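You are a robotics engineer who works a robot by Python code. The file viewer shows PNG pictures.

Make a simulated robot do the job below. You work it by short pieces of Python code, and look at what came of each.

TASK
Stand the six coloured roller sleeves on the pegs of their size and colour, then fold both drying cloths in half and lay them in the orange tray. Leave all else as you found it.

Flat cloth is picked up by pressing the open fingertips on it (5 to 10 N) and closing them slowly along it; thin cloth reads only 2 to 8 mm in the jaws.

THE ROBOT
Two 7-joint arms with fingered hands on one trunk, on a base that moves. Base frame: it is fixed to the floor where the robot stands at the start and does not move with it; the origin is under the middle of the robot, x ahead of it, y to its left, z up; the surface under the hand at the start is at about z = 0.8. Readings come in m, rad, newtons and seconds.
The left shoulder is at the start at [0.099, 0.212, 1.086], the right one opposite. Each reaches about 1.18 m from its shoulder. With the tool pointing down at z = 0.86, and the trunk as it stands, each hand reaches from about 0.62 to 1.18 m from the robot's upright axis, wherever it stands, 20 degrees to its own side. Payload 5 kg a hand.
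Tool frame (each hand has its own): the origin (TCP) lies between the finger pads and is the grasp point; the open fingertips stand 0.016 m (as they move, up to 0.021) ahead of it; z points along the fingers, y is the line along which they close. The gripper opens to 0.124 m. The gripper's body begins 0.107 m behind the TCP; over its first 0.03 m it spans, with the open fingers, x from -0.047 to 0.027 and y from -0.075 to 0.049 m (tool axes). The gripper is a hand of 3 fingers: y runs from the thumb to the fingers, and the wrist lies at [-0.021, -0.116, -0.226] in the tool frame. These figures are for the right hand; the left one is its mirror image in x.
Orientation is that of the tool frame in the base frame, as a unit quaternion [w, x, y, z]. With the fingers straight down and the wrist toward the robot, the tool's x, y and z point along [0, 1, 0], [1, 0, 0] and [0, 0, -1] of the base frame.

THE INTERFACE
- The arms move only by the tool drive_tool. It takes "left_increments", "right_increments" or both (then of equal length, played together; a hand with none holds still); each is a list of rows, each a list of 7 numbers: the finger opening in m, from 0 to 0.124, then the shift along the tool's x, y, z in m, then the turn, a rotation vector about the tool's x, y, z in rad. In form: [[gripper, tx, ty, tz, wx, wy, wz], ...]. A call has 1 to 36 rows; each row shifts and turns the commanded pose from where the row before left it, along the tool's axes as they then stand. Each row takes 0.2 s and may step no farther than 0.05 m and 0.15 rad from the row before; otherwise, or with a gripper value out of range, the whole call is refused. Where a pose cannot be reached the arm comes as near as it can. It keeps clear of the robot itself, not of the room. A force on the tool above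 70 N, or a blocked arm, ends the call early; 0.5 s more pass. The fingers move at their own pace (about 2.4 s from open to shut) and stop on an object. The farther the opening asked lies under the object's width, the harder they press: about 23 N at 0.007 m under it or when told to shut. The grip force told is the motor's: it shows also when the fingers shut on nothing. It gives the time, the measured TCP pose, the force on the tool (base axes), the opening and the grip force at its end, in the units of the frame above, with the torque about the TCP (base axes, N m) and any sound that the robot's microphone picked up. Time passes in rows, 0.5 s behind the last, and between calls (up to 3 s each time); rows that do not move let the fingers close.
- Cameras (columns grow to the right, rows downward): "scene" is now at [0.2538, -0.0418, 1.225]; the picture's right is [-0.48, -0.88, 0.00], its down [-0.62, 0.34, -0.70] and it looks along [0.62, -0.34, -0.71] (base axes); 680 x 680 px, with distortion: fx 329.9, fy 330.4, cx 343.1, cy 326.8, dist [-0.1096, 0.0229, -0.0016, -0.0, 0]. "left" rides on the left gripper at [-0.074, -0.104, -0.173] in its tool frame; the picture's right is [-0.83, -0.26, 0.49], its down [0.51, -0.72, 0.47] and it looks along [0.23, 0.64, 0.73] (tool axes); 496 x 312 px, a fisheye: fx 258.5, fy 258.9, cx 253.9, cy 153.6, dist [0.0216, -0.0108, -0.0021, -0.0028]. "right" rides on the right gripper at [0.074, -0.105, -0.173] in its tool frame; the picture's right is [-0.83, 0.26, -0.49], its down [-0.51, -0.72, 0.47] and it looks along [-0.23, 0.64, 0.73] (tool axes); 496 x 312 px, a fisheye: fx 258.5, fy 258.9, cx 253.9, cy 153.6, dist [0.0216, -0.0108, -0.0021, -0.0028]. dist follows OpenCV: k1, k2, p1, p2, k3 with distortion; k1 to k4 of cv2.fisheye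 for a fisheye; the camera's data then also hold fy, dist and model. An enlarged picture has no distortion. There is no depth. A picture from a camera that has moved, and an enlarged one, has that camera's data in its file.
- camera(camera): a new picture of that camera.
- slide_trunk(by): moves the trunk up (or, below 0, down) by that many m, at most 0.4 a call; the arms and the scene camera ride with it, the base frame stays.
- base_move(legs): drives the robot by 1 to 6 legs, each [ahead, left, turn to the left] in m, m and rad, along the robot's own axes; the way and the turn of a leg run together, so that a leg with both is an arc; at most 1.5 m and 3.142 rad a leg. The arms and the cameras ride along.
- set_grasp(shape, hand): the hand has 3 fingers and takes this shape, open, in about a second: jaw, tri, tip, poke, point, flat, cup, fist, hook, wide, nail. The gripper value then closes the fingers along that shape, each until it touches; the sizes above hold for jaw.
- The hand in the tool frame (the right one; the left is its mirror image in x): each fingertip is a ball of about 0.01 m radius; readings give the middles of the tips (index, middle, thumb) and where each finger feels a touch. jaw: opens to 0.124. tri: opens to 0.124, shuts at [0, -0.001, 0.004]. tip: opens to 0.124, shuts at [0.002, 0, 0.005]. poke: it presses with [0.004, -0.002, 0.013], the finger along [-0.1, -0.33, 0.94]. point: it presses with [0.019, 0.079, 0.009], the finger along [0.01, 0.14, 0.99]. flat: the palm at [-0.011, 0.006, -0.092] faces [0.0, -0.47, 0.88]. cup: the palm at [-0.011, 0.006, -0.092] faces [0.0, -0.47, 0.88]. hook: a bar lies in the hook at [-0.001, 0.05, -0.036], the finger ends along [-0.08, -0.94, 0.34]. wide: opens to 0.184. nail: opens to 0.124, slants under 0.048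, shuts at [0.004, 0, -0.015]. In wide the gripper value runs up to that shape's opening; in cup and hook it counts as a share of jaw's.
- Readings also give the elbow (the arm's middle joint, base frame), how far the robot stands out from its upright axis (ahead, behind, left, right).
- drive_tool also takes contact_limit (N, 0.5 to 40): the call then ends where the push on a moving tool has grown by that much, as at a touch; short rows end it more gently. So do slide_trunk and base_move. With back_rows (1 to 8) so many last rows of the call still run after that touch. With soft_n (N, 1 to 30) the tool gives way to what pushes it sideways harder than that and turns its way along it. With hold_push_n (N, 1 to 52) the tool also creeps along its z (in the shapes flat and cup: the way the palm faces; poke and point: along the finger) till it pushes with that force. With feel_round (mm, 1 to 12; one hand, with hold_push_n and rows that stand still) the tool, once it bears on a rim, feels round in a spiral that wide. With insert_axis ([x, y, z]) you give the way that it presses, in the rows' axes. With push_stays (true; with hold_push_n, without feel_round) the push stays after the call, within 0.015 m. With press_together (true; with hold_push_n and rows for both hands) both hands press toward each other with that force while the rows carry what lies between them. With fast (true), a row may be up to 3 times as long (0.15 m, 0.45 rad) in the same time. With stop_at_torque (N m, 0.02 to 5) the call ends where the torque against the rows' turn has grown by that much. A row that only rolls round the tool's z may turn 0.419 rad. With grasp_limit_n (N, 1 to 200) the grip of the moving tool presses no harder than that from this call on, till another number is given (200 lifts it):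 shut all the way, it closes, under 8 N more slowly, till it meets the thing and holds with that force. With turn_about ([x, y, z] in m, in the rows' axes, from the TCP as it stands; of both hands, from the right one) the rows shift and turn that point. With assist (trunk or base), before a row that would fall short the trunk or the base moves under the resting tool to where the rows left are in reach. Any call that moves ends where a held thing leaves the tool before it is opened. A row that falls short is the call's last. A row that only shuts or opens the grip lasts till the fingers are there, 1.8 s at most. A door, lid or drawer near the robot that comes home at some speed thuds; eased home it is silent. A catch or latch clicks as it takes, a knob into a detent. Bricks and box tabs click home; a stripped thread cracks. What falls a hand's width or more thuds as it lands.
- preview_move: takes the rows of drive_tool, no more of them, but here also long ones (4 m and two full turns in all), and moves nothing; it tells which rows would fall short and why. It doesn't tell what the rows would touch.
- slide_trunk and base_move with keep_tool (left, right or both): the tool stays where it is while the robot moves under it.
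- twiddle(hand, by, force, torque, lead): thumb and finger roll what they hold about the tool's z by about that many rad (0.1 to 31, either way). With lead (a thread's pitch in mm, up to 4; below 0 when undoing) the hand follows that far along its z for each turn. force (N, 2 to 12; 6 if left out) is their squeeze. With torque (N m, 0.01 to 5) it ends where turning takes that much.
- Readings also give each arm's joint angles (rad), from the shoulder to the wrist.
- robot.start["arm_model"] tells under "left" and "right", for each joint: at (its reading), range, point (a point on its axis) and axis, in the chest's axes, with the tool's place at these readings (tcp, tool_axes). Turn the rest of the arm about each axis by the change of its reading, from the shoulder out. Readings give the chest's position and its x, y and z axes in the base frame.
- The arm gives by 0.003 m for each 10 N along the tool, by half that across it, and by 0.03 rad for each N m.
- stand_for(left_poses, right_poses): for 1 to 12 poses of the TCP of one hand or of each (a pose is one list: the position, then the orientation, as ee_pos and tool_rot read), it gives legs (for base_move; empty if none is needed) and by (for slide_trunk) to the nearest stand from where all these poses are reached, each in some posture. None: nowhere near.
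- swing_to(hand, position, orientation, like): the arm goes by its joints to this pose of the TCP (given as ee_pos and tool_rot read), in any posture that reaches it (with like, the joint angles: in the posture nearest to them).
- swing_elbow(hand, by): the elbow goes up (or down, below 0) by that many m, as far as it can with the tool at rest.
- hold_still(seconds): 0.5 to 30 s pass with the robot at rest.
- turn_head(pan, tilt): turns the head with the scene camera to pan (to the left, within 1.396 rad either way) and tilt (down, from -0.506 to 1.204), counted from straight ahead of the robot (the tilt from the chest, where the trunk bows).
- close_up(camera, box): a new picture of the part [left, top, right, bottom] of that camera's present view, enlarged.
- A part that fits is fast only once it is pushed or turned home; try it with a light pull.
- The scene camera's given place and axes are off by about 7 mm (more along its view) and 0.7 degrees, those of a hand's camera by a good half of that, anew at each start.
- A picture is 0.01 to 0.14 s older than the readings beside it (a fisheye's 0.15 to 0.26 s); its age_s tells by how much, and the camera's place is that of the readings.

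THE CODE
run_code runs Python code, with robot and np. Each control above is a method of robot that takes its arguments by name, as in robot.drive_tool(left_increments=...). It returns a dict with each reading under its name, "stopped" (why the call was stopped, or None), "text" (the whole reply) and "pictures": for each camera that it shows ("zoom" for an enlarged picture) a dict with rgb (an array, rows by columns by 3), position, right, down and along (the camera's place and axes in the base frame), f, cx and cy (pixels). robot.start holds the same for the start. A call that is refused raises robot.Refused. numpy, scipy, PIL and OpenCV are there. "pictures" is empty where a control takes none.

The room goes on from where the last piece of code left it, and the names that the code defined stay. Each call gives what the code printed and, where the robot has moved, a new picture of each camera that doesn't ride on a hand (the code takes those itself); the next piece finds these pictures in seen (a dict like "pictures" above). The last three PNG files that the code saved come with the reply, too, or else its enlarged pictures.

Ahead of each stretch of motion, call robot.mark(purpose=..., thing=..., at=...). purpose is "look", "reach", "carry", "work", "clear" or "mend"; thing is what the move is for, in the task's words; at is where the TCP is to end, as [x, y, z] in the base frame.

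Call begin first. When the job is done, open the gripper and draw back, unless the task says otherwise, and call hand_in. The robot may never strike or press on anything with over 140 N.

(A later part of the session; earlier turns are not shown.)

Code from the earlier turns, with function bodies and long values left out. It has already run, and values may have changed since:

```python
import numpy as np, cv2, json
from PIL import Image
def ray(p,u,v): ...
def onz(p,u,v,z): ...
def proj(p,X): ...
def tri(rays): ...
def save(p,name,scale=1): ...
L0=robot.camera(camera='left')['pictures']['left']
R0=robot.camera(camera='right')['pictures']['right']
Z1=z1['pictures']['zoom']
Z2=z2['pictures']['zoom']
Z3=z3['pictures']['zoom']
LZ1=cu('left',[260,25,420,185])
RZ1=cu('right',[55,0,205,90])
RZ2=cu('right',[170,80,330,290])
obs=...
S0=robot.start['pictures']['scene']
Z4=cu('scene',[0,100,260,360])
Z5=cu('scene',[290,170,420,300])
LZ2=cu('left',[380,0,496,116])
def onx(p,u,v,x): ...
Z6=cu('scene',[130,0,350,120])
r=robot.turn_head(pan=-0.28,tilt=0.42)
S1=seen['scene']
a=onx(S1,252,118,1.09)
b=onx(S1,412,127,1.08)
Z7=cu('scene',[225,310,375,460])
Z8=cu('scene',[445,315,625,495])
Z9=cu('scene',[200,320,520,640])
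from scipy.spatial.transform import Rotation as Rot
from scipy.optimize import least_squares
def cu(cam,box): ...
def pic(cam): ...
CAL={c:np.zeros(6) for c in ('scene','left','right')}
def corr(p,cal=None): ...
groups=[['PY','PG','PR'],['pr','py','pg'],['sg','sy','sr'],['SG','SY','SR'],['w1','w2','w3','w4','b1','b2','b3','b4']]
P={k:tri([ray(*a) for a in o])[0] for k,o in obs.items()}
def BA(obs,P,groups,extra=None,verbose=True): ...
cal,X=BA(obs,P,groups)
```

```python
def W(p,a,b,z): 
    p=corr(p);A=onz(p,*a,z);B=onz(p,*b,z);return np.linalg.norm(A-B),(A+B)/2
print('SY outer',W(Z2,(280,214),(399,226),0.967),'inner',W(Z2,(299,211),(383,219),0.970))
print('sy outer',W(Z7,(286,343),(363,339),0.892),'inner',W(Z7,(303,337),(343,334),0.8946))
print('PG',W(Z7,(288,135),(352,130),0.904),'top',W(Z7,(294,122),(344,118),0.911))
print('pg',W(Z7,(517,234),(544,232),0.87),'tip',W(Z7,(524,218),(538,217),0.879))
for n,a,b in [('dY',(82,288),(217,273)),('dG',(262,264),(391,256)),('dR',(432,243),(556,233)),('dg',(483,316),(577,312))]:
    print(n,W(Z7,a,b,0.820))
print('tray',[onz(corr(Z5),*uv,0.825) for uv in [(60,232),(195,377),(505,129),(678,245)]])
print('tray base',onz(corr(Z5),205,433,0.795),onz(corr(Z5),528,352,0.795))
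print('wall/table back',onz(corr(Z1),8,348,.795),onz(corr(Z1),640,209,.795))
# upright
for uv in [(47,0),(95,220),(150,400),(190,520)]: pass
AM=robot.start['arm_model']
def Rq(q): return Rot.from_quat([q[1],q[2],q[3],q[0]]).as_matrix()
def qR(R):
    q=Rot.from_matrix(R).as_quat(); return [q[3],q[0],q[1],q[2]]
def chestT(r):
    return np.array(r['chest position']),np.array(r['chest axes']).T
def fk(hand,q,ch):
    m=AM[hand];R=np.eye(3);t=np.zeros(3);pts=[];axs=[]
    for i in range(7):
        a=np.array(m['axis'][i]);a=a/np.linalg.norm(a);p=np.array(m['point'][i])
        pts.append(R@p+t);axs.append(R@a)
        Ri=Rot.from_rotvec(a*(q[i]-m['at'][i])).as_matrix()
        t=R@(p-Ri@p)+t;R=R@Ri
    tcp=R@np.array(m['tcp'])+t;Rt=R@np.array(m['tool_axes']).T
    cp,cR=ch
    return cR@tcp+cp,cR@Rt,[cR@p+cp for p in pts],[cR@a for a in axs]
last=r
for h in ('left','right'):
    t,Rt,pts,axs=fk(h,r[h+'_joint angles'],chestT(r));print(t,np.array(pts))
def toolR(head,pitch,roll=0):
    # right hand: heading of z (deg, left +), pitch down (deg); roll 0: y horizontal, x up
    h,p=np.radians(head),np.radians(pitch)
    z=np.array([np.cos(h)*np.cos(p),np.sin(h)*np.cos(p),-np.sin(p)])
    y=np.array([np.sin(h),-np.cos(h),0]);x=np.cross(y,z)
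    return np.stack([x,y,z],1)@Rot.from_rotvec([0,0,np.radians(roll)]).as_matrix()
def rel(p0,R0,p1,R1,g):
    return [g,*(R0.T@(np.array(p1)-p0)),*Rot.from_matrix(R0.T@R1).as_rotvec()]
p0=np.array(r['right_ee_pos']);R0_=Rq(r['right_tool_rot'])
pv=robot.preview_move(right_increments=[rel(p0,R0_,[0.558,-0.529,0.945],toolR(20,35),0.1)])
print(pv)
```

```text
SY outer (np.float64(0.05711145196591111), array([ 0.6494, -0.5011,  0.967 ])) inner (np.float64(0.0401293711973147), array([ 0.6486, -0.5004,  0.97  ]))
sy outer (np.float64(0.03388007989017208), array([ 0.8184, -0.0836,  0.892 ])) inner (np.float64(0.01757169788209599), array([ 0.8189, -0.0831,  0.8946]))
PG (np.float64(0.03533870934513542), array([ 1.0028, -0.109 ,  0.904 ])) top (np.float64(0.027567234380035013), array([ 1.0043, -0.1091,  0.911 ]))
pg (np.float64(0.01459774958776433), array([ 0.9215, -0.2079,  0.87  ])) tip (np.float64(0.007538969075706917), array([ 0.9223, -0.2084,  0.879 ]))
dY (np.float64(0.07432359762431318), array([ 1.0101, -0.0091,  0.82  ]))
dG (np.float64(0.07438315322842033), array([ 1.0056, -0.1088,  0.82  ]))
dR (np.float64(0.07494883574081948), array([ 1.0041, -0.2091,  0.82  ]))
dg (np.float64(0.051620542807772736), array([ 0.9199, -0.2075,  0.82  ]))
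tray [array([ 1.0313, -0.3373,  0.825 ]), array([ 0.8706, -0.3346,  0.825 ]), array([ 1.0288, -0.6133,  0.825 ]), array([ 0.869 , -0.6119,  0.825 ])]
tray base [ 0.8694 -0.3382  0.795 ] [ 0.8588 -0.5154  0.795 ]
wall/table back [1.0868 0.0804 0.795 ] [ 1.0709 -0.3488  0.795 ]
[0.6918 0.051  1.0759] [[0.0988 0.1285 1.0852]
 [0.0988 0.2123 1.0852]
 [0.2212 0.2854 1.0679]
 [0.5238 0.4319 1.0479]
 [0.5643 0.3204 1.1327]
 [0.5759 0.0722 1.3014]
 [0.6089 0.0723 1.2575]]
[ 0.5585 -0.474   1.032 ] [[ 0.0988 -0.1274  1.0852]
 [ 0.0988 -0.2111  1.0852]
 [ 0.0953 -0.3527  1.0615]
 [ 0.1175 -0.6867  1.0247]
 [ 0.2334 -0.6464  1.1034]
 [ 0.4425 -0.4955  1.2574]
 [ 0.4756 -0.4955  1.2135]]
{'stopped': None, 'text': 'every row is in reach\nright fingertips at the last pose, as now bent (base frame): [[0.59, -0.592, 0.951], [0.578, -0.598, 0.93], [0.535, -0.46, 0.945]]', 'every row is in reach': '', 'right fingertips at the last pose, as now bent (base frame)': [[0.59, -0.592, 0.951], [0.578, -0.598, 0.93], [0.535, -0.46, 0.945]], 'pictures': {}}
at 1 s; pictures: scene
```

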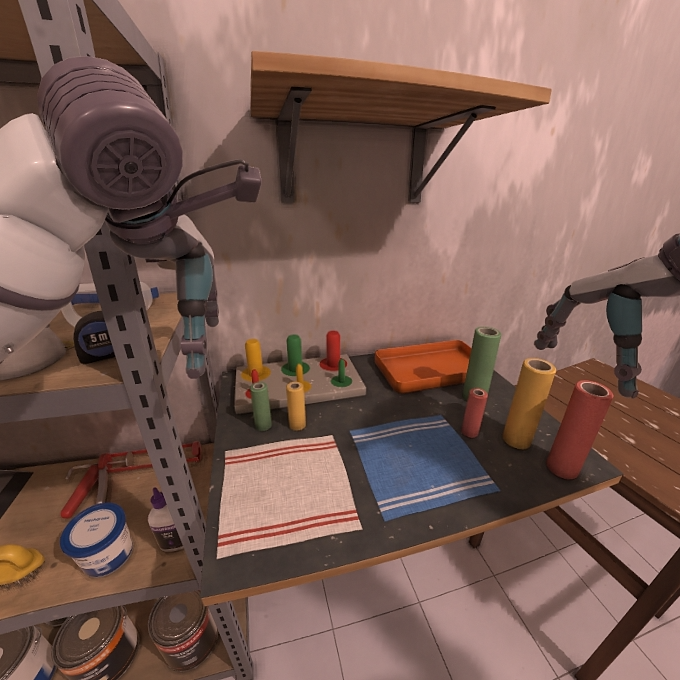

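```python
from scipy.spatial.transform import Slerp
ST={'r':r}
def pose(h): 
    r=ST['r'];return np.array(r[h+'_ee_pos']),Rq(r[h+'_tool_rot'])
def downR(head,lean=0):
    # fingers down, y at heading (deg); lean>0 tips the fingers forward (toward y)
    h=np.radians(head);y=np.array([np.cos(h),np.sin(h),0]);z=np.array([0,0,-1.]);x=np.cross(y,z)
    return np.stack([x,y,z],1)@Rot.from_rotvec([-np.radians(lean),0,0]).as_matrix()
def path(h,wps,g0=None,v=0.04,w=0.12,rnd=0.03,n=None,start=None):
    """wps: list of (pos,R or None,gap or None); rounded corners, eased ends -> list of poses"""
    p,R=start or pose(h);g=g0 if g0 is not None else ST['r'][h+'_finger_gap']
    ps=[p];Rs=[R];gs=[g]
    for (a,b,c) in wps:
        ps.append(np.array(a,float));Rs.append(Rs[-1] if b is None else b);gs.append(gs[-1] if c is None else c)
    s=[0]
    for i in range(1,len(ps)):
        s.append(s[-1]+max(np.linalg.norm(ps[i]-ps[i-1]),Rot.from_matrix(Rs[i-1].T@Rs[i]).magnitude()*v/w,1e-5))
    s=np.array(s);L=s[-1];sl=Slerp(s,Rot.from_matrix(Rs));ps=np.array(ps)
    ramp=min(0.3,0.05/max(L,1e-6)*1.0)
    N=n or max(2,int(np.ceil(L/v/(1-ramp))))
    t=np.linspace(0,1,2001);vel=np.clip(np.minimum(t,1-t)/ramp,0,1);u=np.cumsum(vel);u=(u-u[0])/(u[-1]-u[0])*L
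    out=[]
    for k in range(1,N+1):
        sk=np.interp(k/N,t,u);hw=min(rnd,sk,L-sk);ss=np.clip(sk+np.linspace(-hw,hw,15),0,L)
        pk=np.stack([np.interp(ss,s,ps[:,j]) for j in range(3)],1).mean(0)
        out.append((pk,sl(ss).mean().as_matrix(),float(np.interp(sk,s,gs))))
    return out
def rows_of(h,poses,start=None):
    p,R=start or pose(h);rows=[]
    for a,b,g in poses:
        rows.append([float(x) for x in rel(p,R,a,b,min(max(g,0),0.124))]);p,R=a,b
    return rows
def show(r,hands=('right',)):
    print('t',r['clock'],'stopped:',r['stopped'])
    for h in hands:
        print(h,'pos',r[h+'_ee_pos'],'rot',r[h+'_tool_rot'],'F',r[h+'_wrist_force'],'gap',r[h+'_finger_gap'],'grip',r[h+'_finger_force'],'elbow',r[h+'_elbow'],'q',r[h+'_joint angles'])
    known=('clock','stopped','text','pictures','trunk travel left (down, up)','robot x, y, heading','stands out','chest position','chest axes','head pan, tilt')
    for k,v in r.items():
        if k in known: continue
        if any(k==h+'_'+s for h in('left','right') for s in('ee_pos','tool_rot','wrist_force','ft_torque','finger_gap','finger_force','shape','fingertips','joint angles','elbow')): continue
        print('  ',k,':',v)
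def drive(right=None,left=None,**kw):
    a={}
    if right is not None:a['right_increments']=right
    if left is not None:a['left_increments']=left
    r=robot.drive_tool(**a,**kw);ST['r']=r;show(r,[h for h,x in(('right',right),('left',left)) if x is not None]);return r
def prev(right=None,left=None):
    a={}
    if right is not None:a['right_increments']=right
    if left is not None:a['left_increments']=left
    print(robot.preview_move(**a)['text'])
def ik(h,p,R,q0,ch=None,wq=0.02):
    ch=ch or chestT(ST['r']);rg=np.array(AM[h]['range']);q0=np.clip(np.array(q0),rg[:,0]+1e-3,rg[:,1]-1e-3)
    def f(q):
        t,Rt,_,_=fk(h,q,ch);return np.r_[(t-p)*10,Rot.from_matrix(Rt.T@R).as_rotvec()*3,(q-q0)*wq]
    s=least_squares(f,q0,bounds=(rg[:,0],rg[:,1]));return s.x,np.linalg.norm(s.fun[:6])
def simul(h,poses,q=None,every=4):
    q=q if q is not None else ST['r'][h+'_joint angles']
    for i,(p,R,g) in enumerate(poses):
        q,e=ik(h,p,R,q)
        if i%every==0 or i==len(poses)-1:
            _,_,pts,_=fk(h,q,chestT(ST['r']));print(i,np.round(p,3),'q',np.round(q,2),'err %.3f'%e,'elb',np.round(pts[3],2),'wr',np.round(pts[5],2))
    return q
print(downR(0,30))
pl=path('left',[([0.50,0.20,0.98],downR(-15,20),0.124)])
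simul('left',pl);prev(left=rows_of('left',pl))
pr_=path('right',[([0.698,-0.40,1.03],downR(0),0.075),([0.698,-0.416,0.95],downR(0),0.065),([0.698,-0.416,0.875],None,None),([0.698,-0.41,0.995],None,None),([0.926,-0.008,0.995],downR(20),None)])
simul('right',pr_);prev(right=rows_of('right',pr_))
```

```text
[[ 0.     0.866  0.5  ]
 [ 1.     0.     0.   ]
 [ 0.     0.5   -0.866]]
0 [0.684 0.056 1.073] q [ 2.05  0.55 -0.88  2.08  1.03 -2.    1.15] err 0.000 elb [0.52 0.44 1.04] wr [0.57 0.08 1.3 ]
4 [0.583 0.135 1.022] q [ 1.84  0.88 -0.74  2.5   1.02 -1.82  1.13] err 0.000 elb [0.41 0.56 1.  ] wr [0.43 0.18 1.22]
8 [0.5  0.2  0.98] q [ 2.67  1.41 -1.71  2.51  1.28 -1.08  0.92] err 0.860 elb [0.2  0.68 1.13] wr [0.42 0.3  1.2 ]
left hand would fall short: row 6, 7, 8, 9 (row 6: joint 4 at its end (1 is at the shoulder); short by 0.033 m and 0.052 rad; the last pose is in reach with the trunk moved by -0.25 m; with assist the robot looks for a place from which the rows are in reach)
left fingertips at the last pose, as now bent (base frame): [[0.564, 0.173, 1.0], [0.57, 0.197, 0.999], [0.435, 0.217, 0.952]]
0 [ 0.572 -0.468  1.032] q [ 0.47  1.45  0.67  2.2   1.42 -1.51  0.55] err 0.000 elb [ 0.12 -0.69  1.05] wr [ 0.46 -0.49  1.26]
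4 [ 0.696 -0.404  1.014] q [ 0.18  1.9   0.62  2.03  1.48 -1.06  0.74] err 0.000 elb [ 0.2  -0.66  1.23] wr [ 0.58 -0.43  1.24]
8 [ 0.698 -0.415  0.895] q [ 0.03  1.85  0.54  2.06  1.27 -0.9   0.83] err 0.000 elb [ 0.21 -0.67  1.19] wr [ 0.58 -0.44  1.12]
12 [ 0.724 -0.363  0.995] q [ 0.07  2.01  0.65  2.    1.48 -0.96  0.79] err 0.000 elb [ 0.24 -0.63  1.26] wr [ 0.61 -0.39  1.22]
16 [ 0.802 -0.226  0.995] q [-0.13  2.33  0.78  1.85  1.56 -0.82  0.85] err 0.000 elb [ 0.36 -0.54  1.32] wr [ 0.69 -0.27  1.22]
20 [ 0.881 -0.088  0.995] q [-0.38  2.57  1.03  1.6   1.6  -0.85  0.77] err 0.000 elb [ 0.46 -0.45  1.29] wr [ 0.78 -0.14  1.22]
23 [ 0.926 -0.008  0.995] q [-0.76  2.57  1.57  1.52  1.31 -1.07  0.69] err 0.371 elb [ 0.51 -0.44  1.16] wr [ 0.8  -0.1   1.21]
right hand would fall short: row 23, 24 (row 23: joint 2 at its end (1 is at the shoulder); short by 0.037 m and 0.035 rad; another posture of the arm reaches the last pose; with assist the robot looks for a place from which the rows are in reach)
right fingertips at the last pose, as now bent (base frame): [[0.99, 0.025, 0.992], [0.999, 0.002, 0.991], [0.858, -0.032, 0.994]]
at 1 s; pictures: scene
```

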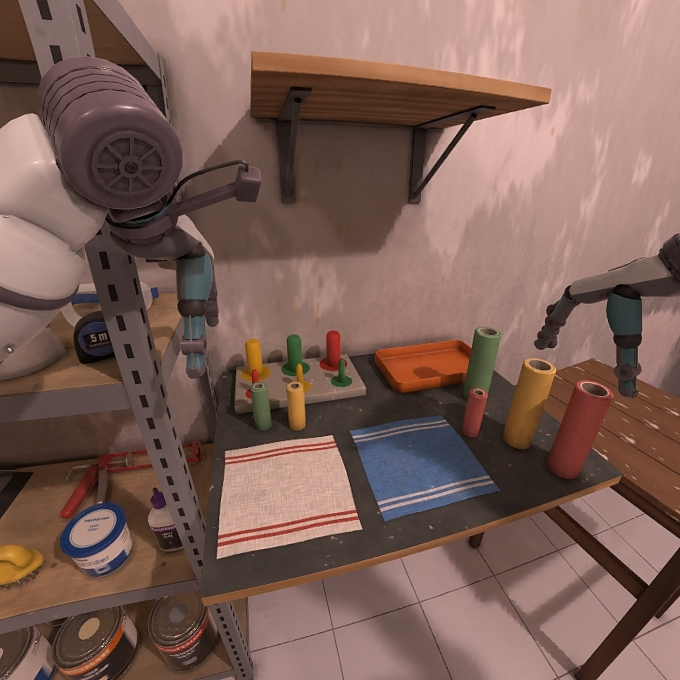

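```python
def ik_elb(h,p,R,q0,ez,ch=None):
    ch=ch or chestT(ST['r']);rg=np.array(AM[h]['range']);q0=np.clip(np.array(q0),rg[:,0]+1e-3,rg[:,1]-1e-3)
    def f(q):
        t,Rt,pts,_=fk(h,q,ch);return np.r_[(t-p)*10,Rot.from_matrix(Rt.T@R).as_rotvec()*3,(pts[3][2]-ez)*1.0]
    s=least_squares(f,q0,bounds=(rg[:,0],rg[:,1]),max_nfev=60);return s.x,np.linalg.norm(s.fun[:6])
def scan(h,name,p,R,ch=None,zs=(0.8,0.9,1.0,1.1,1.2)):
    rg=np.array(AM[h]['range']);print(name,p);q=ST['r'][h+'_joint angles']
    for ez in zs:
        q1,e=ik_elb(h,np.array(p),R,q,ez,ch);_,_,pts,_=fk(h,q1,ch or chestT(ST['r']))
        mg=np.minimum(q1-rg[:,0],rg[:,1]-q1)
        if e<0.03 and abs(pts[3][2]-ez)<0.04: print('   elb',np.round(pts[3],2),'wr',np.round(pts[5],2),'q',np.round(q1,2),'margin %.2f j%d'%(mg.min(),mg.argmin()+1))
import time;t0=time.time()
scan('right','sr',[0.698,-0.416,0.875],downR(0))
scan('right','pr20',[0.926,-0.008,0.97],downR(20))
scan('right','pr0',[0.926,-0.008,0.97],downR(0))
scan('right','SR',[0.558,-0.529,0.94],toolR(0,20))
scan('right','SR',[0.48,-0.529,0.97],toolR(0,20))
scan('right','PG',[1.006,-0.109,1.07],toolR(0,20))
scan('right','PY',[1.009,-0.01,1.07],toolR(35,20))
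scan('right','cloth near',[0.58,-0.28,0.81],downR(0))
scan('right','cloth near',[0.58,-0.03,0.81],downR(0))
scan('right','tray',[0.98,-0.47,0.83],downR(0))
print(time.time()-t0)
```

```text
sr [0.698, -0.416, 0.875]
   elb [ 0.21 -0.68  1.1 ] wr [ 0.58 -0.44  1.1 ] q [-0.75  1.73  1.4   2.07  1.17 -1.07  0.77] margin 0.40 j1
   elb [ 0.21 -0.66  1.2 ] wr [ 0.58 -0.44  1.1 ] q [ 0.04  1.88  0.47  2.07  1.24 -0.85  0.87] margin 0.45 j4
pr20 [0.926, -0.008, 0.97]
pr0 [0.926, -0.008, 0.97]
SR [0.558, -0.529, 0.94]
SR [0.48, -0.529, 0.97]
PG [1.006, -0.109, 1.07]
   elb [ 0.48 -0.09  0.82] wr [0.79 0.01 1.13] q [ 1.52 -0.24 -0.19  1.5  -0.94 -1.42  1.95] margin 0.16 j2
   elb [ 0.54 -0.28  0.9 ] wr [0.79 0.01 1.13] q [ 1.75  0.2  -0.77  1.5  -0.39 -1.75  2.37] margin 0.26 j6
   elb [ 0.55 -0.35  1.  ] wr [0.79 0.01 1.13] q [ 1.98  0.35 -1.16  1.5  -0.02 -1.81  2.67] margin 0.20 j6
PY [1.009, -0.01, 1.07]
   elb [ 0.47 -0.12  0.8 ] wr [ 0.76 -0.04  1.13] q [ 1.48 -0.19 -0.17  1.62 -0.32 -1.22  1.56] margin 0.21 j2
   elb [ 0.52 -0.34  0.9 ] wr [ 0.76 -0.04  1.13] q [ 1.74  0.32 -0.79  1.62  0.04 -1.31  2.2 ] margin 0.70 j6
   elb [ 0.53 -0.4   1.  ] wr [ 0.76 -0.04  1.13] q [ 1.98  0.47 -1.16  1.62  0.21 -1.27  2.5 ] margin 0.51 j7
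   elb [ 0.53 -0.42  1.1 ] wr [ 0.76 -0.04  1.13] q [ 2.23  0.52 -1.53  1.62  0.35 -1.2   2.75] margin 0.25 j7
   elb [ 0.52 -0.41  1.2 ] wr [ 0.76 -0.04  1.13] q [ 2.49  0.49 -1.89  1.62  0.47 -1.1   3.  ] margin 0.00 j7
cloth near [0.58, -0.28, 0.81]
   elb [ 0.21 -0.58  0.8 ] wr [ 0.46 -0.3   1.04] q [ 0.9   0.89 -0.16  2.45  0.72 -1.71  0.74] margin 0.06 j4
   elb [ 0.21 -0.64  0.9 ] wr [ 0.46 -0.3   1.04] q [ 1.02  1.14 -0.39  2.45  0.8  -1.53  0.93] margin 0.06 j4
   elb [ 0.23 -0.67  1.1 ] wr [ 0.46 -0.3   1.04] q [-0.73  1.78  1.2   2.45  0.85 -1.17  1.26] margin 0.06 j4
   elb [ 0.25 -0.65  1.2 ] wr [ 0.46 -0.3   1.04] q [-0.12  1.93  0.51  2.45  0.83 -0.99  1.44] margin 0.06 j4
cloth near [0.58, -0.03, 0.81]
   elb [ 0.48 -0.49  1.01] wr [ 0.46 -0.05  1.04] q [-1.15  2.44  1.65  2.4   0.77 -1.7   1.61] margin 0.00 j1
   elb [ 0.49 -0.49  1.1 ] wr [ 0.46 -0.05  1.04] q [-0.88  2.45  1.38  2.4   0.84 -1.54  1.77] margin 0.11 j4
   elb [ 0.49 -0.46  1.2 ] wr [ 0.46 -0.05  1.04] q [-0.62  2.52  1.1   2.4   0.9  -1.36  1.92] margin 0.04 j2
tray [0.98, -0.47, 0.83]
   elb [ 0.43 -0.56  1.03] wr [ 0.86 -0.49  1.06] q [-1.15  2.27  1.89  1.13  1.22 -1.03  0.27] margin 0.00 j1
   elb [ 0.43 -0.56  1.1 ] wr [ 0.86 -0.49  1.06] q [-0.87  2.26  1.38  1.13  1.48 -0.84  0.32] margin 0.28 j1
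   elb [ 0.45 -0.52  1.2 ] wr [ 0.86 -0.49  1.06] q [-0.55  2.39  0.7   1.13  1.95 -0.56  0.26] margin 0.18 j2
8.095635175704956
at 1 s; pictures: none, as the robot has not moved
```

```python
def scan(h,name,p,R,ch=None,zs=(0.8,0.9,1.0,1.1,1.2),q=(1.6,0.6,-0.8,1.9,0.5,-1.4,1.4)):
    rg=np.array(AM[h]['range']);print(name,p)
    for ez in zs:
        q1,e=ik_elb(h,np.array(p),R,q,ez,ch);_,_,pts,_=fk(h,q1,ch or chestT(ST['r']))
        mg=np.minimum(q1-rg[:,0],rg[:,1]-q1)
        if e<0.03 and abs(pts[3][2]-ez)<0.04: print('   elb',np.round(pts[3],2),'wr',np.round(pts[5],2),'q',np.round(q1,2),'margin %.2f j%d'%(mg.min(),mg.argmin()+1))
scan('right','start',[0.5586,-0.4746,1.032],downR(0))
scan('right','sr up',[0.698,-0.416,1.0],downR(0))
scan('right','sr',[0.698,-0.416,0.875],downR(0))
scan('right','pr20',[0.926,-0.008,0.97],downR(20))
scan('right','sy',[0.82,-0.083,0.875],downR(20))
scan('right','SR',[0.558,-0.529,0.94],toolR(0,20))
scan('right','SR30',[0.558,-0.529,0.94],toolR(30,20))
scan('right','SR-20',[0.558,-0.529,0.94],toolR(-20,20))
scan('right','SY',[0.648,-0.5,0.94],toolR(10,20))
scan('right','cloth near',[0.58,-0.03,0.81],downR(0))
scan('right','tray',[0.98,-0.47,0.83],downR(0))
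```

```text
start [0.5586, -0.4746, 1.032]
   elb [ 0.22 -0.64  0.9 ] wr [ 0.44 -0.5   1.26] q [ 1.07  1.07  0.37  2.21  1.23 -1.95  0.43] margin 0.06 j6
   elb [ 0.13 -0.68  1.  ] wr [ 0.44 -0.5   1.26] q [ 0.68  1.35  0.54  2.21  1.39 -1.63  0.51] margin 0.30 j4
   elb [ 0.08 -0.69  1.1 ] wr [ 0.44 -0.5   1.26] q [-0.94  1.46  2.    2.21  1.5  -1.36  0.55] margin 0.22 j1
sr up [0.698, -0.416, 1.0]
   elb [ 0.32 -0.59  0.9 ] wr [ 0.58 -0.44  1.23] q [ 1.39  0.93 -0.11  2.02  0.99 -1.85  0.44] margin 0.15 j6
   elb [ 0.27 -0.65  1.  ] wr [ 0.58 -0.44  1.23] q [ 1.56  1.21 -0.47  2.02  1.19 -1.58  0.58] margin 0.43 j6
   elb [ 0.23 -0.67  1.1 ] wr [ 0.58 -0.44  1.23] q [ 2.24  1.37 -1.3   2.02  1.32 -1.33  0.66] margin 0.50 j4
   elb [ 0.21 -0.67  1.17] wr [ 0.58 -0.44  1.23] q [ 2.97  1.35 -2.12  2.02  1.4  -1.17  0.7 ] margin 0.00 j1
sr [0.698, -0.416, 0.875]
   elb [ 0.28 -0.55  0.8 ] wr [ 0.58 -0.44  1.1 ] q [ 1.08  0.79  0.04  2.07  0.8  -1.76  0.33] margin 0.25 j6
   elb [ 0.24 -0.63  0.9 ] wr [ 0.58 -0.44  1.1 ] q [ 1.12  1.09 -0.19  2.07  0.98 -1.51  0.52] margin 0.45 j4
   elb [ 0.22 -0.67  1.  ] wr [ 0.58 -0.44  1.1 ] q [ 1.37  1.31 -0.59  2.07  1.09 -1.29  0.66] margin 0.45 j4
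   elb [ 0.21 -0.68  1.1 ] wr [ 0.58 -0.44  1.1 ] q [ 2.39  1.41 -1.74  2.07  1.17 -1.07  0.77] margin 0.45 j4
pr20 [0.926, -0.008, 0.97]
   elb [ 0.54 -0.24  0.9 ] wr [ 0.82 -0.07  1.2 ] q [ 1.74  0.08 -0.43  1.41  0.47 -1.74  0.18] margin 0.27 j6
   elb [ 0.55 -0.35  1.  ] wr [ 0.82 -0.07  1.2 ] q [ 1.97  0.36 -0.94  1.41  0.91 -1.49  0.47] margin 0.52 j6
   elb [ 0.54 -0.4   1.1 ] wr [ 0.82 -0.07  1.2 ] q [ 2.22  0.47 -1.36  1.41  1.19 -1.25  0.61] margin 0.75 j1
   elb [ 0.53 -0.4   1.2 ] wr [ 0.82 -0.07  1.2 ] q [ 2.48  0.47 -1.77  1.41  1.44 -1.01  0.68] margin 0.49 j1
sy [0.82, -0.083, 0.875]
   elb [ 0.46 -0.34  0.8 ] wr [ 0.72 -0.14  1.1 ] q [ 1.47  0.31 -0.44  1.82  0.57 -1.76  0.27] margin 0.25 j6
   elb [ 0.47 -0.45  0.9 ] wr [ 0.72 -0.14  1.1 ] q [ 1.68  0.58 -0.82  1.82  0.85 -1.53  0.54] margin 0.48 j6
   elb [ 0.47 -0.5   1.  ] wr [ 0.72 -0.14  1.1 ] q [ 1.94  0.71 -1.2   1.82  1.01 -1.31  0.71] margin 0.69 j6
   elb [ 0.47 -0.51  1.1 ] wr [ 0.72 -0.14  1.1 ] q [ 2.24  0.75 -1.59  1.82  1.14 -1.1   0.83] margin 0.70 j4
   elb [ 0.47 -0.49  1.2 ] wr [ 0.72 -0.14  1.1 ] q [ 2.54  0.7  -1.99  1.82  1.26 -0.87  0.93] margin 0.43 j1
SR [0.558, -0.529, 0.94]
SR30 [0.558, -0.529, 0.94]
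   elb [-0.09 -0.55  0.8 ] wr [ 0.31 -0.54  1.  ] q [-0.01  0.73  0.9   2.41  0.79 -0.81  1.68] margin 0.11 j4
   elb [-0.12 -0.6   0.9 ] wr [ 0.31 -0.54  1.  ] q [-0.3   0.87  0.99  2.41  0.64 -0.64  1.98] margin 0.11 j4
   elb [-0.12 -0.63  1.  ] wr [ 0.31 -0.54  1.  ] q [-0.64  0.98  1.15  2.41  0.38 -0.52  2.37] margin 0.11 j4
   elb [-0.11 -0.64  1.1 ] wr [ 0.31 -0.54  1.  ] q [-1.04  1.05  1.39  2.41  0.   -0.47  2.87] margin 0.11 j4
SR-20 [0.558, -0.529, 0.94]
SY [0.648, -0.5, 0.94]
   elb [ 0.05 -0.59  0.8 ] wr [ 0.41 -0.42  1.  ] q [ 0.36  0.9   0.39  2.43  0.1  -1.26  2.27] margin 0.08 j4
   elb [ 0.04 -0.65  0.9 ] wr [ 0.41 -0.42  1.  ] q [ 0.17  1.13  0.43  2.43  0.08 -1.23  2.55] margin 0.08 j4
   elb [ 0.05 -0.68  1.  ] wr [ 0.41 -0.42  1.  ] q [-0.18  1.33  0.65  2.43  0.06 -1.22  2.81] margin 0.08 j4
   elb [ 0.07 -0.69  1.08] wr [ 0.41 -0.42  1.  ] q [-0.97  1.43  1.34  2.43  0.04 -1.21  3.  ] margin 0.00 j7
cloth near [0.58, -0.03, 0.81]
   elb [ 0.42 -0.43  0.81] wr [ 0.46 -0.05  1.04] q [ 1.44  0.53 -0.93  2.4   0.49 -2.01  1.19] margin 0.00 j6
   elb [ 0.46 -0.47  0.9 ] wr [ 0.46 -0.05  1.04] q [ 1.69  0.65 -1.18  2.4   0.65 -1.87  1.41] margin 0.11 j4
   elb [ 0.48 -0.49  1.  ] wr [ 0.46 -0.05  1.04] q [ 1.97  0.7  -1.47  2.4   0.76 -1.71  1.6 ] margin 0.11 j4
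   elb [ 0.49 -0.49  1.1 ] wr [ 0.46 -0.05  1.04] q [ 2.26  0.69 -1.77  2.4   0.84 -1.54  1.77] margin 0.11 j4
   elb [ 0.49 -0.46  1.2 ] wr [ 0.46 -0.05  1.04] q [ 2.53  0.62 -2.04  2.4   0.9  -1.36  1.92] margin 0.11 j4
tray [0.98, -0.47, 0.83]
   elb [ 0.45 -0.48  0.9 ] wr [ 0.86 -0.49  1.06] q [ 1.63  0.63 -0.4   1.13  0.72 -1.34  0.03] margin 0.66 j6
   elb [ 0.43 -0.55  1.  ] wr [ 0.86 -0.49  1.06] q [ 1.9   0.85 -1.07  1.13  1.13 -1.09  0.24] margin 0.92 j6
   elb [ 0.43 -0.56  1.1 ] wr [ 0.86 -0.49  1.06] q [ 2.27  0.89 -1.76  1.13  1.48 -0.84  0.32] margin 0.70 j1
   elb [ 0.45 -0.52  1.2 ] wr [ 0.86 -0.49  1.06] q [ 2.6   0.75 -2.44  1.13  1.95 -0.56  0.26] margin 0.12 j3
at 1 s; pictures: none, as the robot has not moved
```

```python
ch=chestT(ST['r'])
qs=np.array(ST['r']['right_joint angles'])
pT=np.array([0.698,-0.412,1.035]);RT=downR(0)
qT,e=ik_elb('right',pT,RT,(1.5,1.1,-0.3,2,1.1,-1.7,0.5),0.96);print(qT,e)
for a in np.linspace(0,1,6):
    t,Rt,pts,_=fk('right',qs+(qT-qs)*a,ch);print(np.round(t,3),np.round(Rt[:,2],2),np.round(pts[3],2))
pr_=path('right',[([0.698,-0.416,0.875],None,None),([0.698,-0.41,0.995],None,None),([0.926,-0.008,0.995],downR(20),None),([0.926,-0.008,0.9],None,None)],start=(pT,RT))
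simul('right',pr_,q=qT)
for tgt,hd,ln in [([0.55,0.20,1.03],-45,10),([0.56,0.18,1.08],-50,25),([0.55,0.17,1.0],-60,20)]:
    pl=path('left',[([0.60,0.08,1.07],downR(hd*0.4,ln*0.5),None),(tgt,downR(hd,ln),0.124)])
    print(tgt,hd,ln);simul('left',pl,every=3)
print(onz(corr(S0),630,510,0),onz(corr(S0),495,463,0),onz(corr(S0),660,360,0), onz(corr(S0),603,353,0.72))
```

```text
[ 1.5404  1.0469 -0.2813  1.9951  1.1117 -1.7879  0.5175] 2.5755687903674605e-14
[ 0.558 -0.474  1.032] [ 0.  0. -1.] [ 0.12 -0.69  1.02]
[ 0.575 -0.488  1.02 ] [ 0.    0.04 -1.  ] [ 0.14 -0.68  0.99]
[ 0.6   -0.487  1.011] [ 0.    0.06 -1.  ] [ 0.17 -0.67  0.96]
[ 0.63  -0.472  1.008] [-0.    0.07 -1.  ] [ 0.21 -0.66  0.95]
[ 0.664 -0.446  1.015] [-0.01  0.05 -1.  ] [ 0.26 -0.64  0.95]
[ 0.698 -0.412  1.035] [-0. -0. -1.] [ 0.32 -0.62  0.96]
0 [ 0.698 -0.412  1.021] q [ 1.5   1.06 -0.27  2.01  1.1  -1.76  0.52] err 0.000 elb [ 0.31 -0.62  0.95] wr [ 0.58 -0.43  1.25]
4 [ 0.698 -0.415  0.892] q [ 1.17  1.11 -0.22  2.06  1.01 -1.52  0.54] err 0.000 elb [ 0.24 -0.64  0.91] wr [ 0.58 -0.44  1.12]
8 [ 0.719 -0.374  0.995] q [ 1.51  0.98 -0.33  2.01  1.04 -1.75  0.53] err 0.000 elb [ 0.33 -0.6   0.94] wr [ 0.6  -0.4   1.22]
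12 [ 0.795 -0.239  0.995] q [ 1.7   0.71 -0.54  1.87  0.91 -1.77  0.52] err 0.000 elb [ 0.44 -0.51  0.93] wr [ 0.68 -0.28  1.22]
16 [ 0.871 -0.104  0.995] q [ 1.82  0.46 -0.68  1.63  0.83 -1.7   0.46] err 0.000 elb [ 0.52 -0.4   0.95] wr [ 0.77 -0.16  1.22]
20 [ 0.926 -0.008  0.951] q [ 1.85  0.29 -0.77  1.42  0.77 -1.56  0.39] err 0.000 elb [ 0.54 -0.32  0.95] wr [ 0.82 -0.07  1.18]
22 [ 0.926 -0.008  0.9  ] q [ 1.78  0.31 -0.79  1.44  0.74 -1.51  0.4 ] err 0.000 elb [ 0.53 -0.33  0.92] wr [ 0.82 -0.07  1.13]
[0.55, 0.2, 1.03] -45 10
0 [0.683 0.053 1.076] q [ 2.05  0.55 -0.88  2.07  1.04 -2.    1.14] err 0.000 elb [0.52 0.44 1.05] wr [0.57 0.08 1.3 ]
3 [0.6   0.088 1.067] q [ 1.95  0.72 -0.73  2.33  1.18 -1.86  0.97] err 0.000 elb [0.47 0.51 1.02] wr [0.48 0.15 1.28]
6 [0.563 0.168 1.041] q [ 1.67  1.01 -0.46  2.4   1.42 -1.53  0.53] err 0.000 elb [0.35 0.61 0.98] wr [0.46 0.28 1.25]
8 [0.55 0.2  1.03] q [ 1.5   1.13 -0.32  2.4   1.55 -1.4   0.32] err 0.000 elb [0.29 0.64 0.97] wr [0.46 0.32 1.23]
[0.56, 0.18, 1.08] -50 25
0 [0.683 0.053 1.076] q [ 2.05  0.55 -0.88  2.08  1.04 -1.99  1.14] err 0.000 elb [0.52 0.44 1.05] wr [0.56 0.08 1.3 ]
3 [0.61  0.078 1.071] q [ 1.94  0.72 -0.75  2.36  1.08 -1.8   0.99] err 0.000 elb [0.47 0.51 1.01] wr [0.47 0.15 1.27]
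6 [0.578 0.134 1.075] q [ 1.7   0.99 -0.47  2.44  1.3  -1.42  0.62] err 0.000 elb [0.36 0.6  0.98] wr [0.44 0.26 1.25]
9 [0.56 0.18 1.08] q [ 1.39  1.14 -0.17  2.4   1.6  -1.17  0.22] err 0.000 elb [0.27 0.64 0.96] wr [0.45 0.35 1.24]
[0.55, 0.17, 1.0] -60 20
0 [0.684 0.053 1.076] q [ 2.05  0.55 -0.88  2.07  1.04 -1.99  1.13] err 0.000 elb [0.52 0.44 1.05] wr [0.57 0.08 1.3 ]
3 [0.615 0.075 1.071] q [ 1.95  0.71 -0.75  2.32  1.13 -1.81  0.95] err 0.000 elb [0.47 0.5  1.02] wr [0.48 0.15 1.28]
6 [0.579 0.118 1.041] q [ 1.69  0.93 -0.53  2.42  1.3  -1.46  0.59] err 0.000 elb [0.38 0.59 0.97] wr [0.46 0.24 1.23]
9 [0.553 0.165 1.004] q [ 1.31  1.13 -0.27  2.39  1.62 -1.15  0.05] err 0.000 elb [0.26 0.64 0.94] wr [0.47 0.33 1.18]
10 [0.55 0.17 1.  ] q [ 1.27  1.14 -0.24  2.39  1.67 -1.13 -0.02] err 0.000 elb [0.25 0.64 0.94] wr [0.48 0.34 1.17]
[-0.0053 -1.097   0.    ] [ 0.3945 -0.7891  0.    ] [ 0.3086 -1.9749  0.    ] [ 0.3588 -0.7363  0.72  ]
at 1 s; pictures: none, as the robot has not moved
```

```python
pT=np.array([0.698,-0.412,1.055]);RT=downR(0)
qT,e=ik_elb('right',pT,RT,(1.5,1.1,-0.3,2,1.1,-1.7,0.5),0.99);print(qT,e)
print(min(fk('right',qs+(qT-qs)*a,ch)[0][2] for a in np.linspace(0,1,21)))
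robot.mark(purpose='reach',thing='small red roller sleeve',at=[0.698,-0.416,0.875])
r=robot.swing_to(hand='right',position=pT.tolist(),orientation=qR(RT),like=qT.tolist());ST['r']=r;show(r)
print(r['chest position'],r['chest axes'])
R1=pic('right');save(R1,'R1.png',2)
print(proj(corr(R1),[P[k] for k in ('sr','SG','SY','b2','PR','pg','sy')]))
```

```text
[ 1.6385  1.0953 -0.3793  1.977   1.1677 -1.7601  0.5426] 6.168041585514166e-14
1.0176800512374435
t 6.3 stopped: None
right pos [0.698, -0.4116, 1.0544] rot [0.0, 0.706, 0.708, 0.0] F [0.0, -0.2, 0.2] gap 0.1236 grip 0.2 elbow [0.2749, -0.6542, 1.0531] q [1.878, 1.246, -0.731, 1.979, 1.286, -1.581, 0.607]
[0.0834, 0.0003, 1.0965] [[0.8068, -0.0001, -0.5908], [0.0, 1.0, -0.0001], [0.5908, 0.0001, 0.8068]]
[[202.8789 244.1196]
 [297.5491 194.446 ]
 [271.6955 297.321 ]
 [184.6939 214.3307]
 [175.3318  47.0957]
 [149.1902  79.1931]
 [ 62.4225  72.2606]]
at 6 s; pictures: scene, R1.png
```

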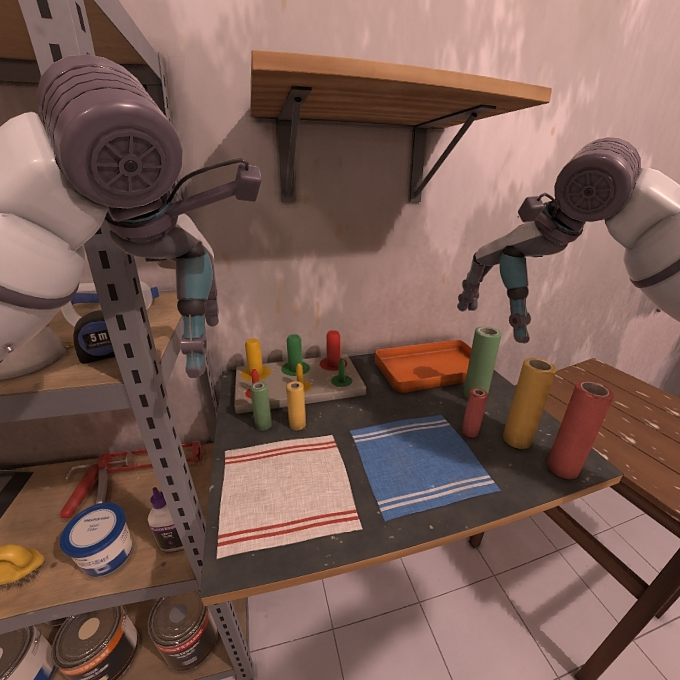

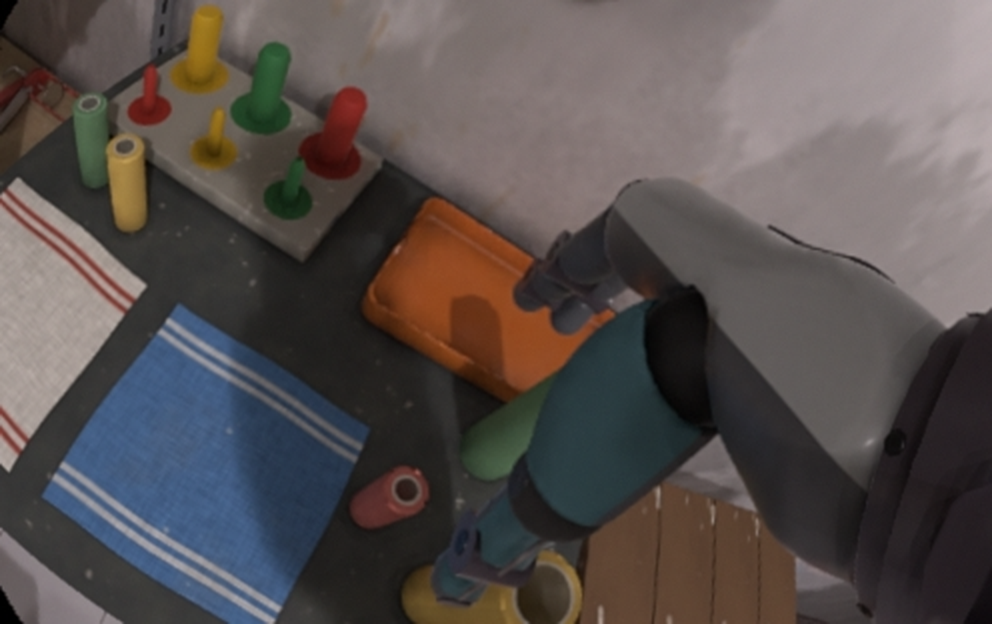

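```python
from scipy.ndimage import map_coordinates
from scipy.optimize import minimize
from PIL import ImageDraw
def circ(c,r,n=48,ax=(0,0,1)):
    ax=np.array(ax,float);ax/=np.linalg.norm(ax);a=np.cross(ax,[1,0,0]);a/=np.linalg.norm(a);b=np.cross(ax,a)
    t=np.linspace(0,2*np.pi,n,endpoint=False);return np.array(c)+r*(np.outer(np.cos(t),a)+np.outer(np.sin(t),b))
def samp(img,uv): return map_coordinates(img,[uv[:,1],uv[:,0]],order=1,mode='nearest')
def ringfit(p,c,r,rng=12):
    q=corr(p);img=p['rgb'].astype(float).min(2);uv=proj(q,circ(c,r));uvi=proj(q,circ(c,r*0.78));uvo=proj(q,circ(c,r*1.22))
    def f(d): return -(2*samp(img,uv+d)-samp(img,uvi+d)-samp(img,uvo+d)).mean()
    best=min(((f(np.array([a,b])),a,b) for a in range(-rng,rng+1) for b in range(-rng,rng+1)))
    s=minimize(f,np.array(best[1:],float),method='Nelder-Mead',options=dict(initial_simplex=np.array(best[1:],float)+np.array([[0,0],[.7,0],[0,.7]])))
    return proj(q,c)[0]+s.x,s.x,-s.fun
def zoomat(cam,X,half,base=None):
    b=base or pic(cam);u,v=proj(corr(b),X)[0];H,Wd=b['rgb'].shape[:2]
    l=int(np.clip(u-half,0,Wd-2*half));t=int(np.clip(v-half,0,H-2*half))
    return cu(cam,[l,t,l+2*half,t+2*half])
def overlay(p,curves,name,scale=2,pts=()):
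    im=Image.fromarray(p['rgb']);im=im.resize((int(im.width*scale),int(im.height*scale)),Image.BICUBIC);d=ImageDraw.Draw(im);q=corr(p)
    for c in curves:
        for u,v in (proj(q,c)+0.5)*scale-0.5: d.ellipse([u-1,v-1,u+1,v+1],fill=(0,255,255))
    for X in pts:
        u,v=(proj(q,X)[0]+0.5)*scale-0.5;d.line([u-5,v,u+5,v],fill=(255,0,255));d.line([u,v-5,u,v+5],fill=(255,0,255))
    im.save(name)
RZ3=zoomat('right',P['sr'],42,R1)
print(ringfit(RZ3,P['sr'],0.0095))
overlay(RZ3,[circ(P['sr'],0.0095),circ(P['sr']-[0,0,0.0995],0.0165)],'a.png')
RZ4=cu('right',[20,0,200,150])
overlay(RZ4,[circ(P[k],0.0135) for k in('PY','PG','PR')]+[circ(P[k],0.0035,12) for k in('py','pg','pr')]+[circ(P[k],0.0095,24) for k in('sy','sg')],'b.png',pts=[P['w2'],P['bdFR']])
for k,z in [('sr',Z2),('sr',Z8),('sr',RZ2),('sy',RZ4),('sg',RZ4),('sy',Z7),('sg',Z7),('sy',LZ1),('sg',LZ1)]: print(k,ringfit(z,P[k],0.0095,6))
```

```text
(array([274.6812, 230.4732]), array([2.4958, 6.587 ]), np.float64(166.3183720761941))
sr (array([126.9395, 345.7728]), array([ 0.3745, -0.0956]), np.float64(179.673094920157))
sr (array([115.1594, 273.8152]), array([-1.0419, -0.9041]), np.float64(176.48114088922134))
sr (array([154.6485, 141.5511]), array([0.1985, 0.6316]), np.float64(166.60649956368937))
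sy (array([226.9806, 293.0893]), array([-0.2634,  1.4662]), np.float64(112.03232438276018))
sg (array([162.6172, 238.3728]), array([-0.1175,  1.3861]), np.float64(114.02990956603556))
sy (array([324.0201, 334.6643]), array([ 1.4645, -0.1478]), np.float64(150.71812362345375))
sg (array([162.0012, 337.5132]), array([ 1.7702, -0.4879]), np.float64(148.16734188638074))
sy (array([237.2404, 355.73  ]), array([-0.9038, -0.1234]), np.float64(118.61734027395359))
sg (array([128.6953, 392.7488]), array([-1.2265, -0.0866]), np.float64(106.0662993283815))
at 6 s; pictures: a.png, b.png
```

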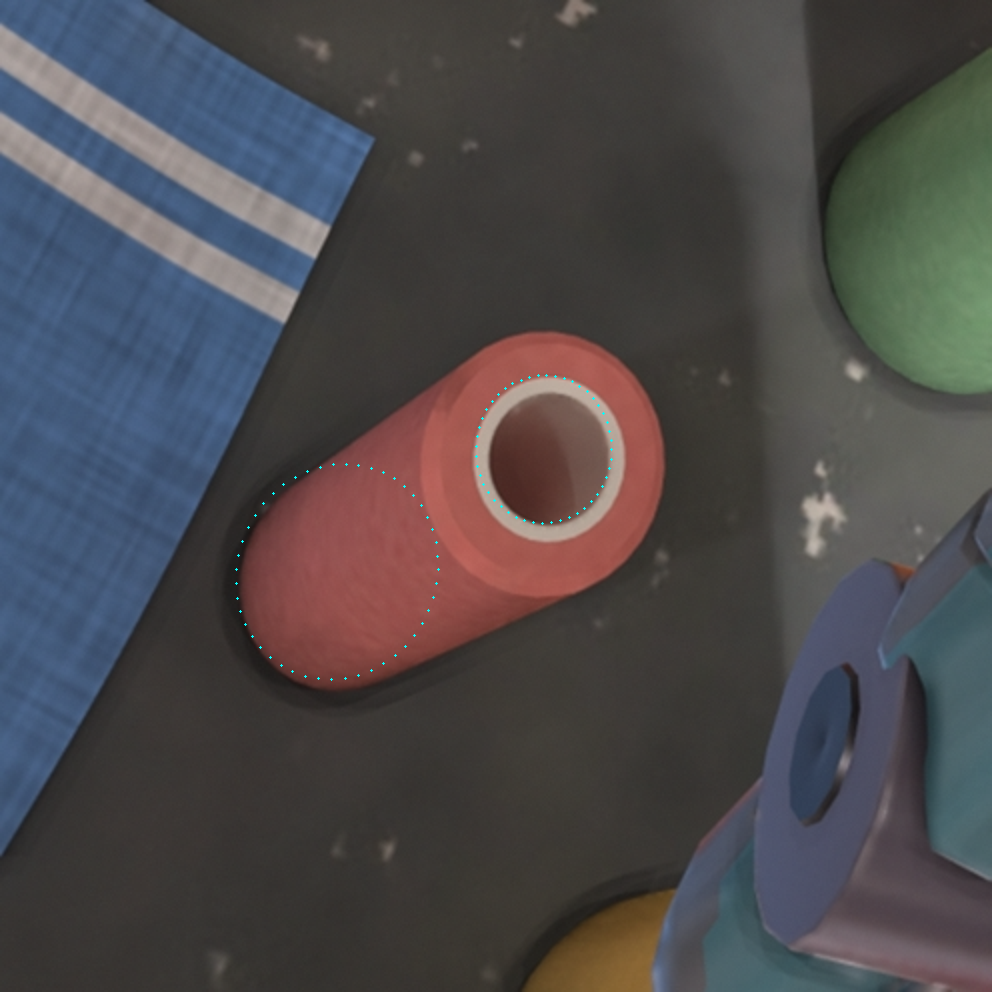

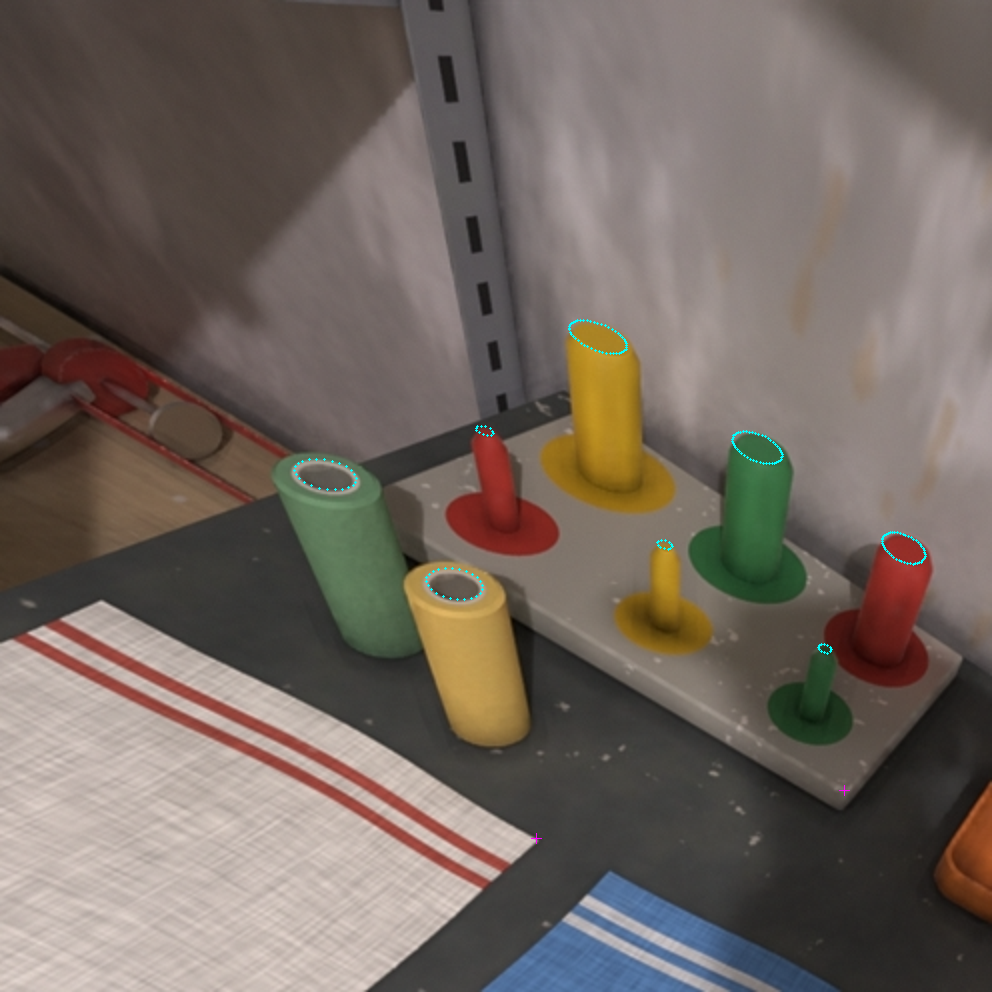

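```python
obs['sr'].append((RZ3,274.7,230.5));obs['b2'].append((RZ3,187,69))
obs['sy'].append((RZ4,227,293.1));obs['sg'].append((RZ4,162.6,238.4))
obs['w2'].append((RZ4,268.5,420));obs['b1'].append((RZ4,305,435.5));obs['w1'].append((RZ4,50.5,300))
for k,uv in dict(PY=(299,169.5),PG=(378.5,224.5),PR=(451.5,274.5),pr=(242.5,216),py=(332,273),pg=(412,325)).items(): obs[k].append((RZ4,*uv))
cal,X=BA(obs,P,groups,verbose=False);CAL.update(cal);P.update(X);print(CAL)
for k in P: print(k,P[k])
OFF=np.array([-0.004,0.0,0])   # sleeve axis in the tool frame for a top grip
Rg=downR(0);pg_=np.array([*P['sr'][:2],0.876])-Rg@OFF
pl=path('left',[([0.585,0.055,1.06],downR(-18,8),0.09),([0.54,0.17,1.03],downR(-45,10),0.05)],n=12)
prr=path('right',[(pg_+[0,0.002,0.07],Rg,0.066),(pg_,Rg,0.058)],n=12)
simul('left',pl,every=3);prev(right=rows_of('right',prr),left=rows_of('left',pl))
```

```text
{'scene': array([-0.0041, -0.0021, -0.0025,  0.0018,  0.0042, -0.0056]), 'left': array([ 0.003 , -0.0001,  0.0014,  0.0006,  0.0069, -0.0022]), 'right': array([-0.0004, -0.0015, -0.0065, -0.0028, -0.001 ,  0.0024])}
PY [ 1.0042 -0.0112  0.913 ]
PG [ 1.0013 -0.1101  0.9132]
PR [ 0.9999 -0.2091  0.913 ]
pr [ 0.9219 -0.0089  0.8818]
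py [ 0.9207 -0.1087  0.8819]
pg [ 0.9178 -0.2083  0.8818]
sg [ 0.8327 -0.0148  0.8971]
sy [ 0.8161 -0.0837  0.8971]
w2 [ 0.7675 -0.1463  0.7984]
b1 [ 0.7708 -0.1835  0.7985]
sr [ 0.6945 -0.4191  0.8973]
SG [ 0.7935 -0.5011  0.9728]
SY [ 0.6447 -0.498   0.9727]
b2 [ 0.7616 -0.3918  0.7982]
SR [ 0.5555 -0.5267  0.9728]
b3 [ 0.5533 -0.383   0.7984]
b4 [ 0.562  -0.1758  0.7984]
w3 [ 0.5587 -0.138   0.7984]
w1 [0.7761 0.0622 0.7984]
w4 [0.5669 0.0707 0.7984]
bdFR [ 0.8784 -0.2561  0.8204]
0 [0.686 0.051 1.076] q [ 2.06  0.54 -0.88  2.06  1.04 -2.01  1.15] err 0.000 elb [0.52 0.43 1.05] wr [0.57 0.07 1.3 ]
3 [0.617 0.054 1.065] q [ 2.    0.62 -0.81  2.29  1.09 -1.93  1.1 ] err 0.000 elb [0.5  0.47 1.03] wr [0.49 0.11 1.28]
6 [0.571 0.091 1.051] q [ 1.87  0.79 -0.67  2.43  1.21 -1.75  0.89] err 0.000 elb [0.44 0.54 1.  ] wr [0.45 0.18 1.26]
9 [0.547 0.152 1.035] q [ 1.66  1.01 -0.46  2.45  1.43 -1.5   0.53] err 0.000 elb [0.35 0.61 0.97] wr [0.45 0.27 1.24]
11 [0.54 0.17 1.03] q [ 1.58  1.08 -0.39  2.44  1.51 -1.43  0.41] err 0.000 elb [0.31 0.63 0.97] wr [0.45 0.29 1.23]
every row is in reach
left fingertips at the last pose, as now bent (base frame): [[0.583, 0.113, 1.038], [0.601, 0.131, 1.037], [0.49, 0.22, 1.014]]
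right fingertips at the last pose, as now bent (base frame): [[0.766, -0.407, 0.872], [0.766, -0.432, 0.871], [0.622, -0.415, 0.874]]
at 6 s; pictures: scene
```

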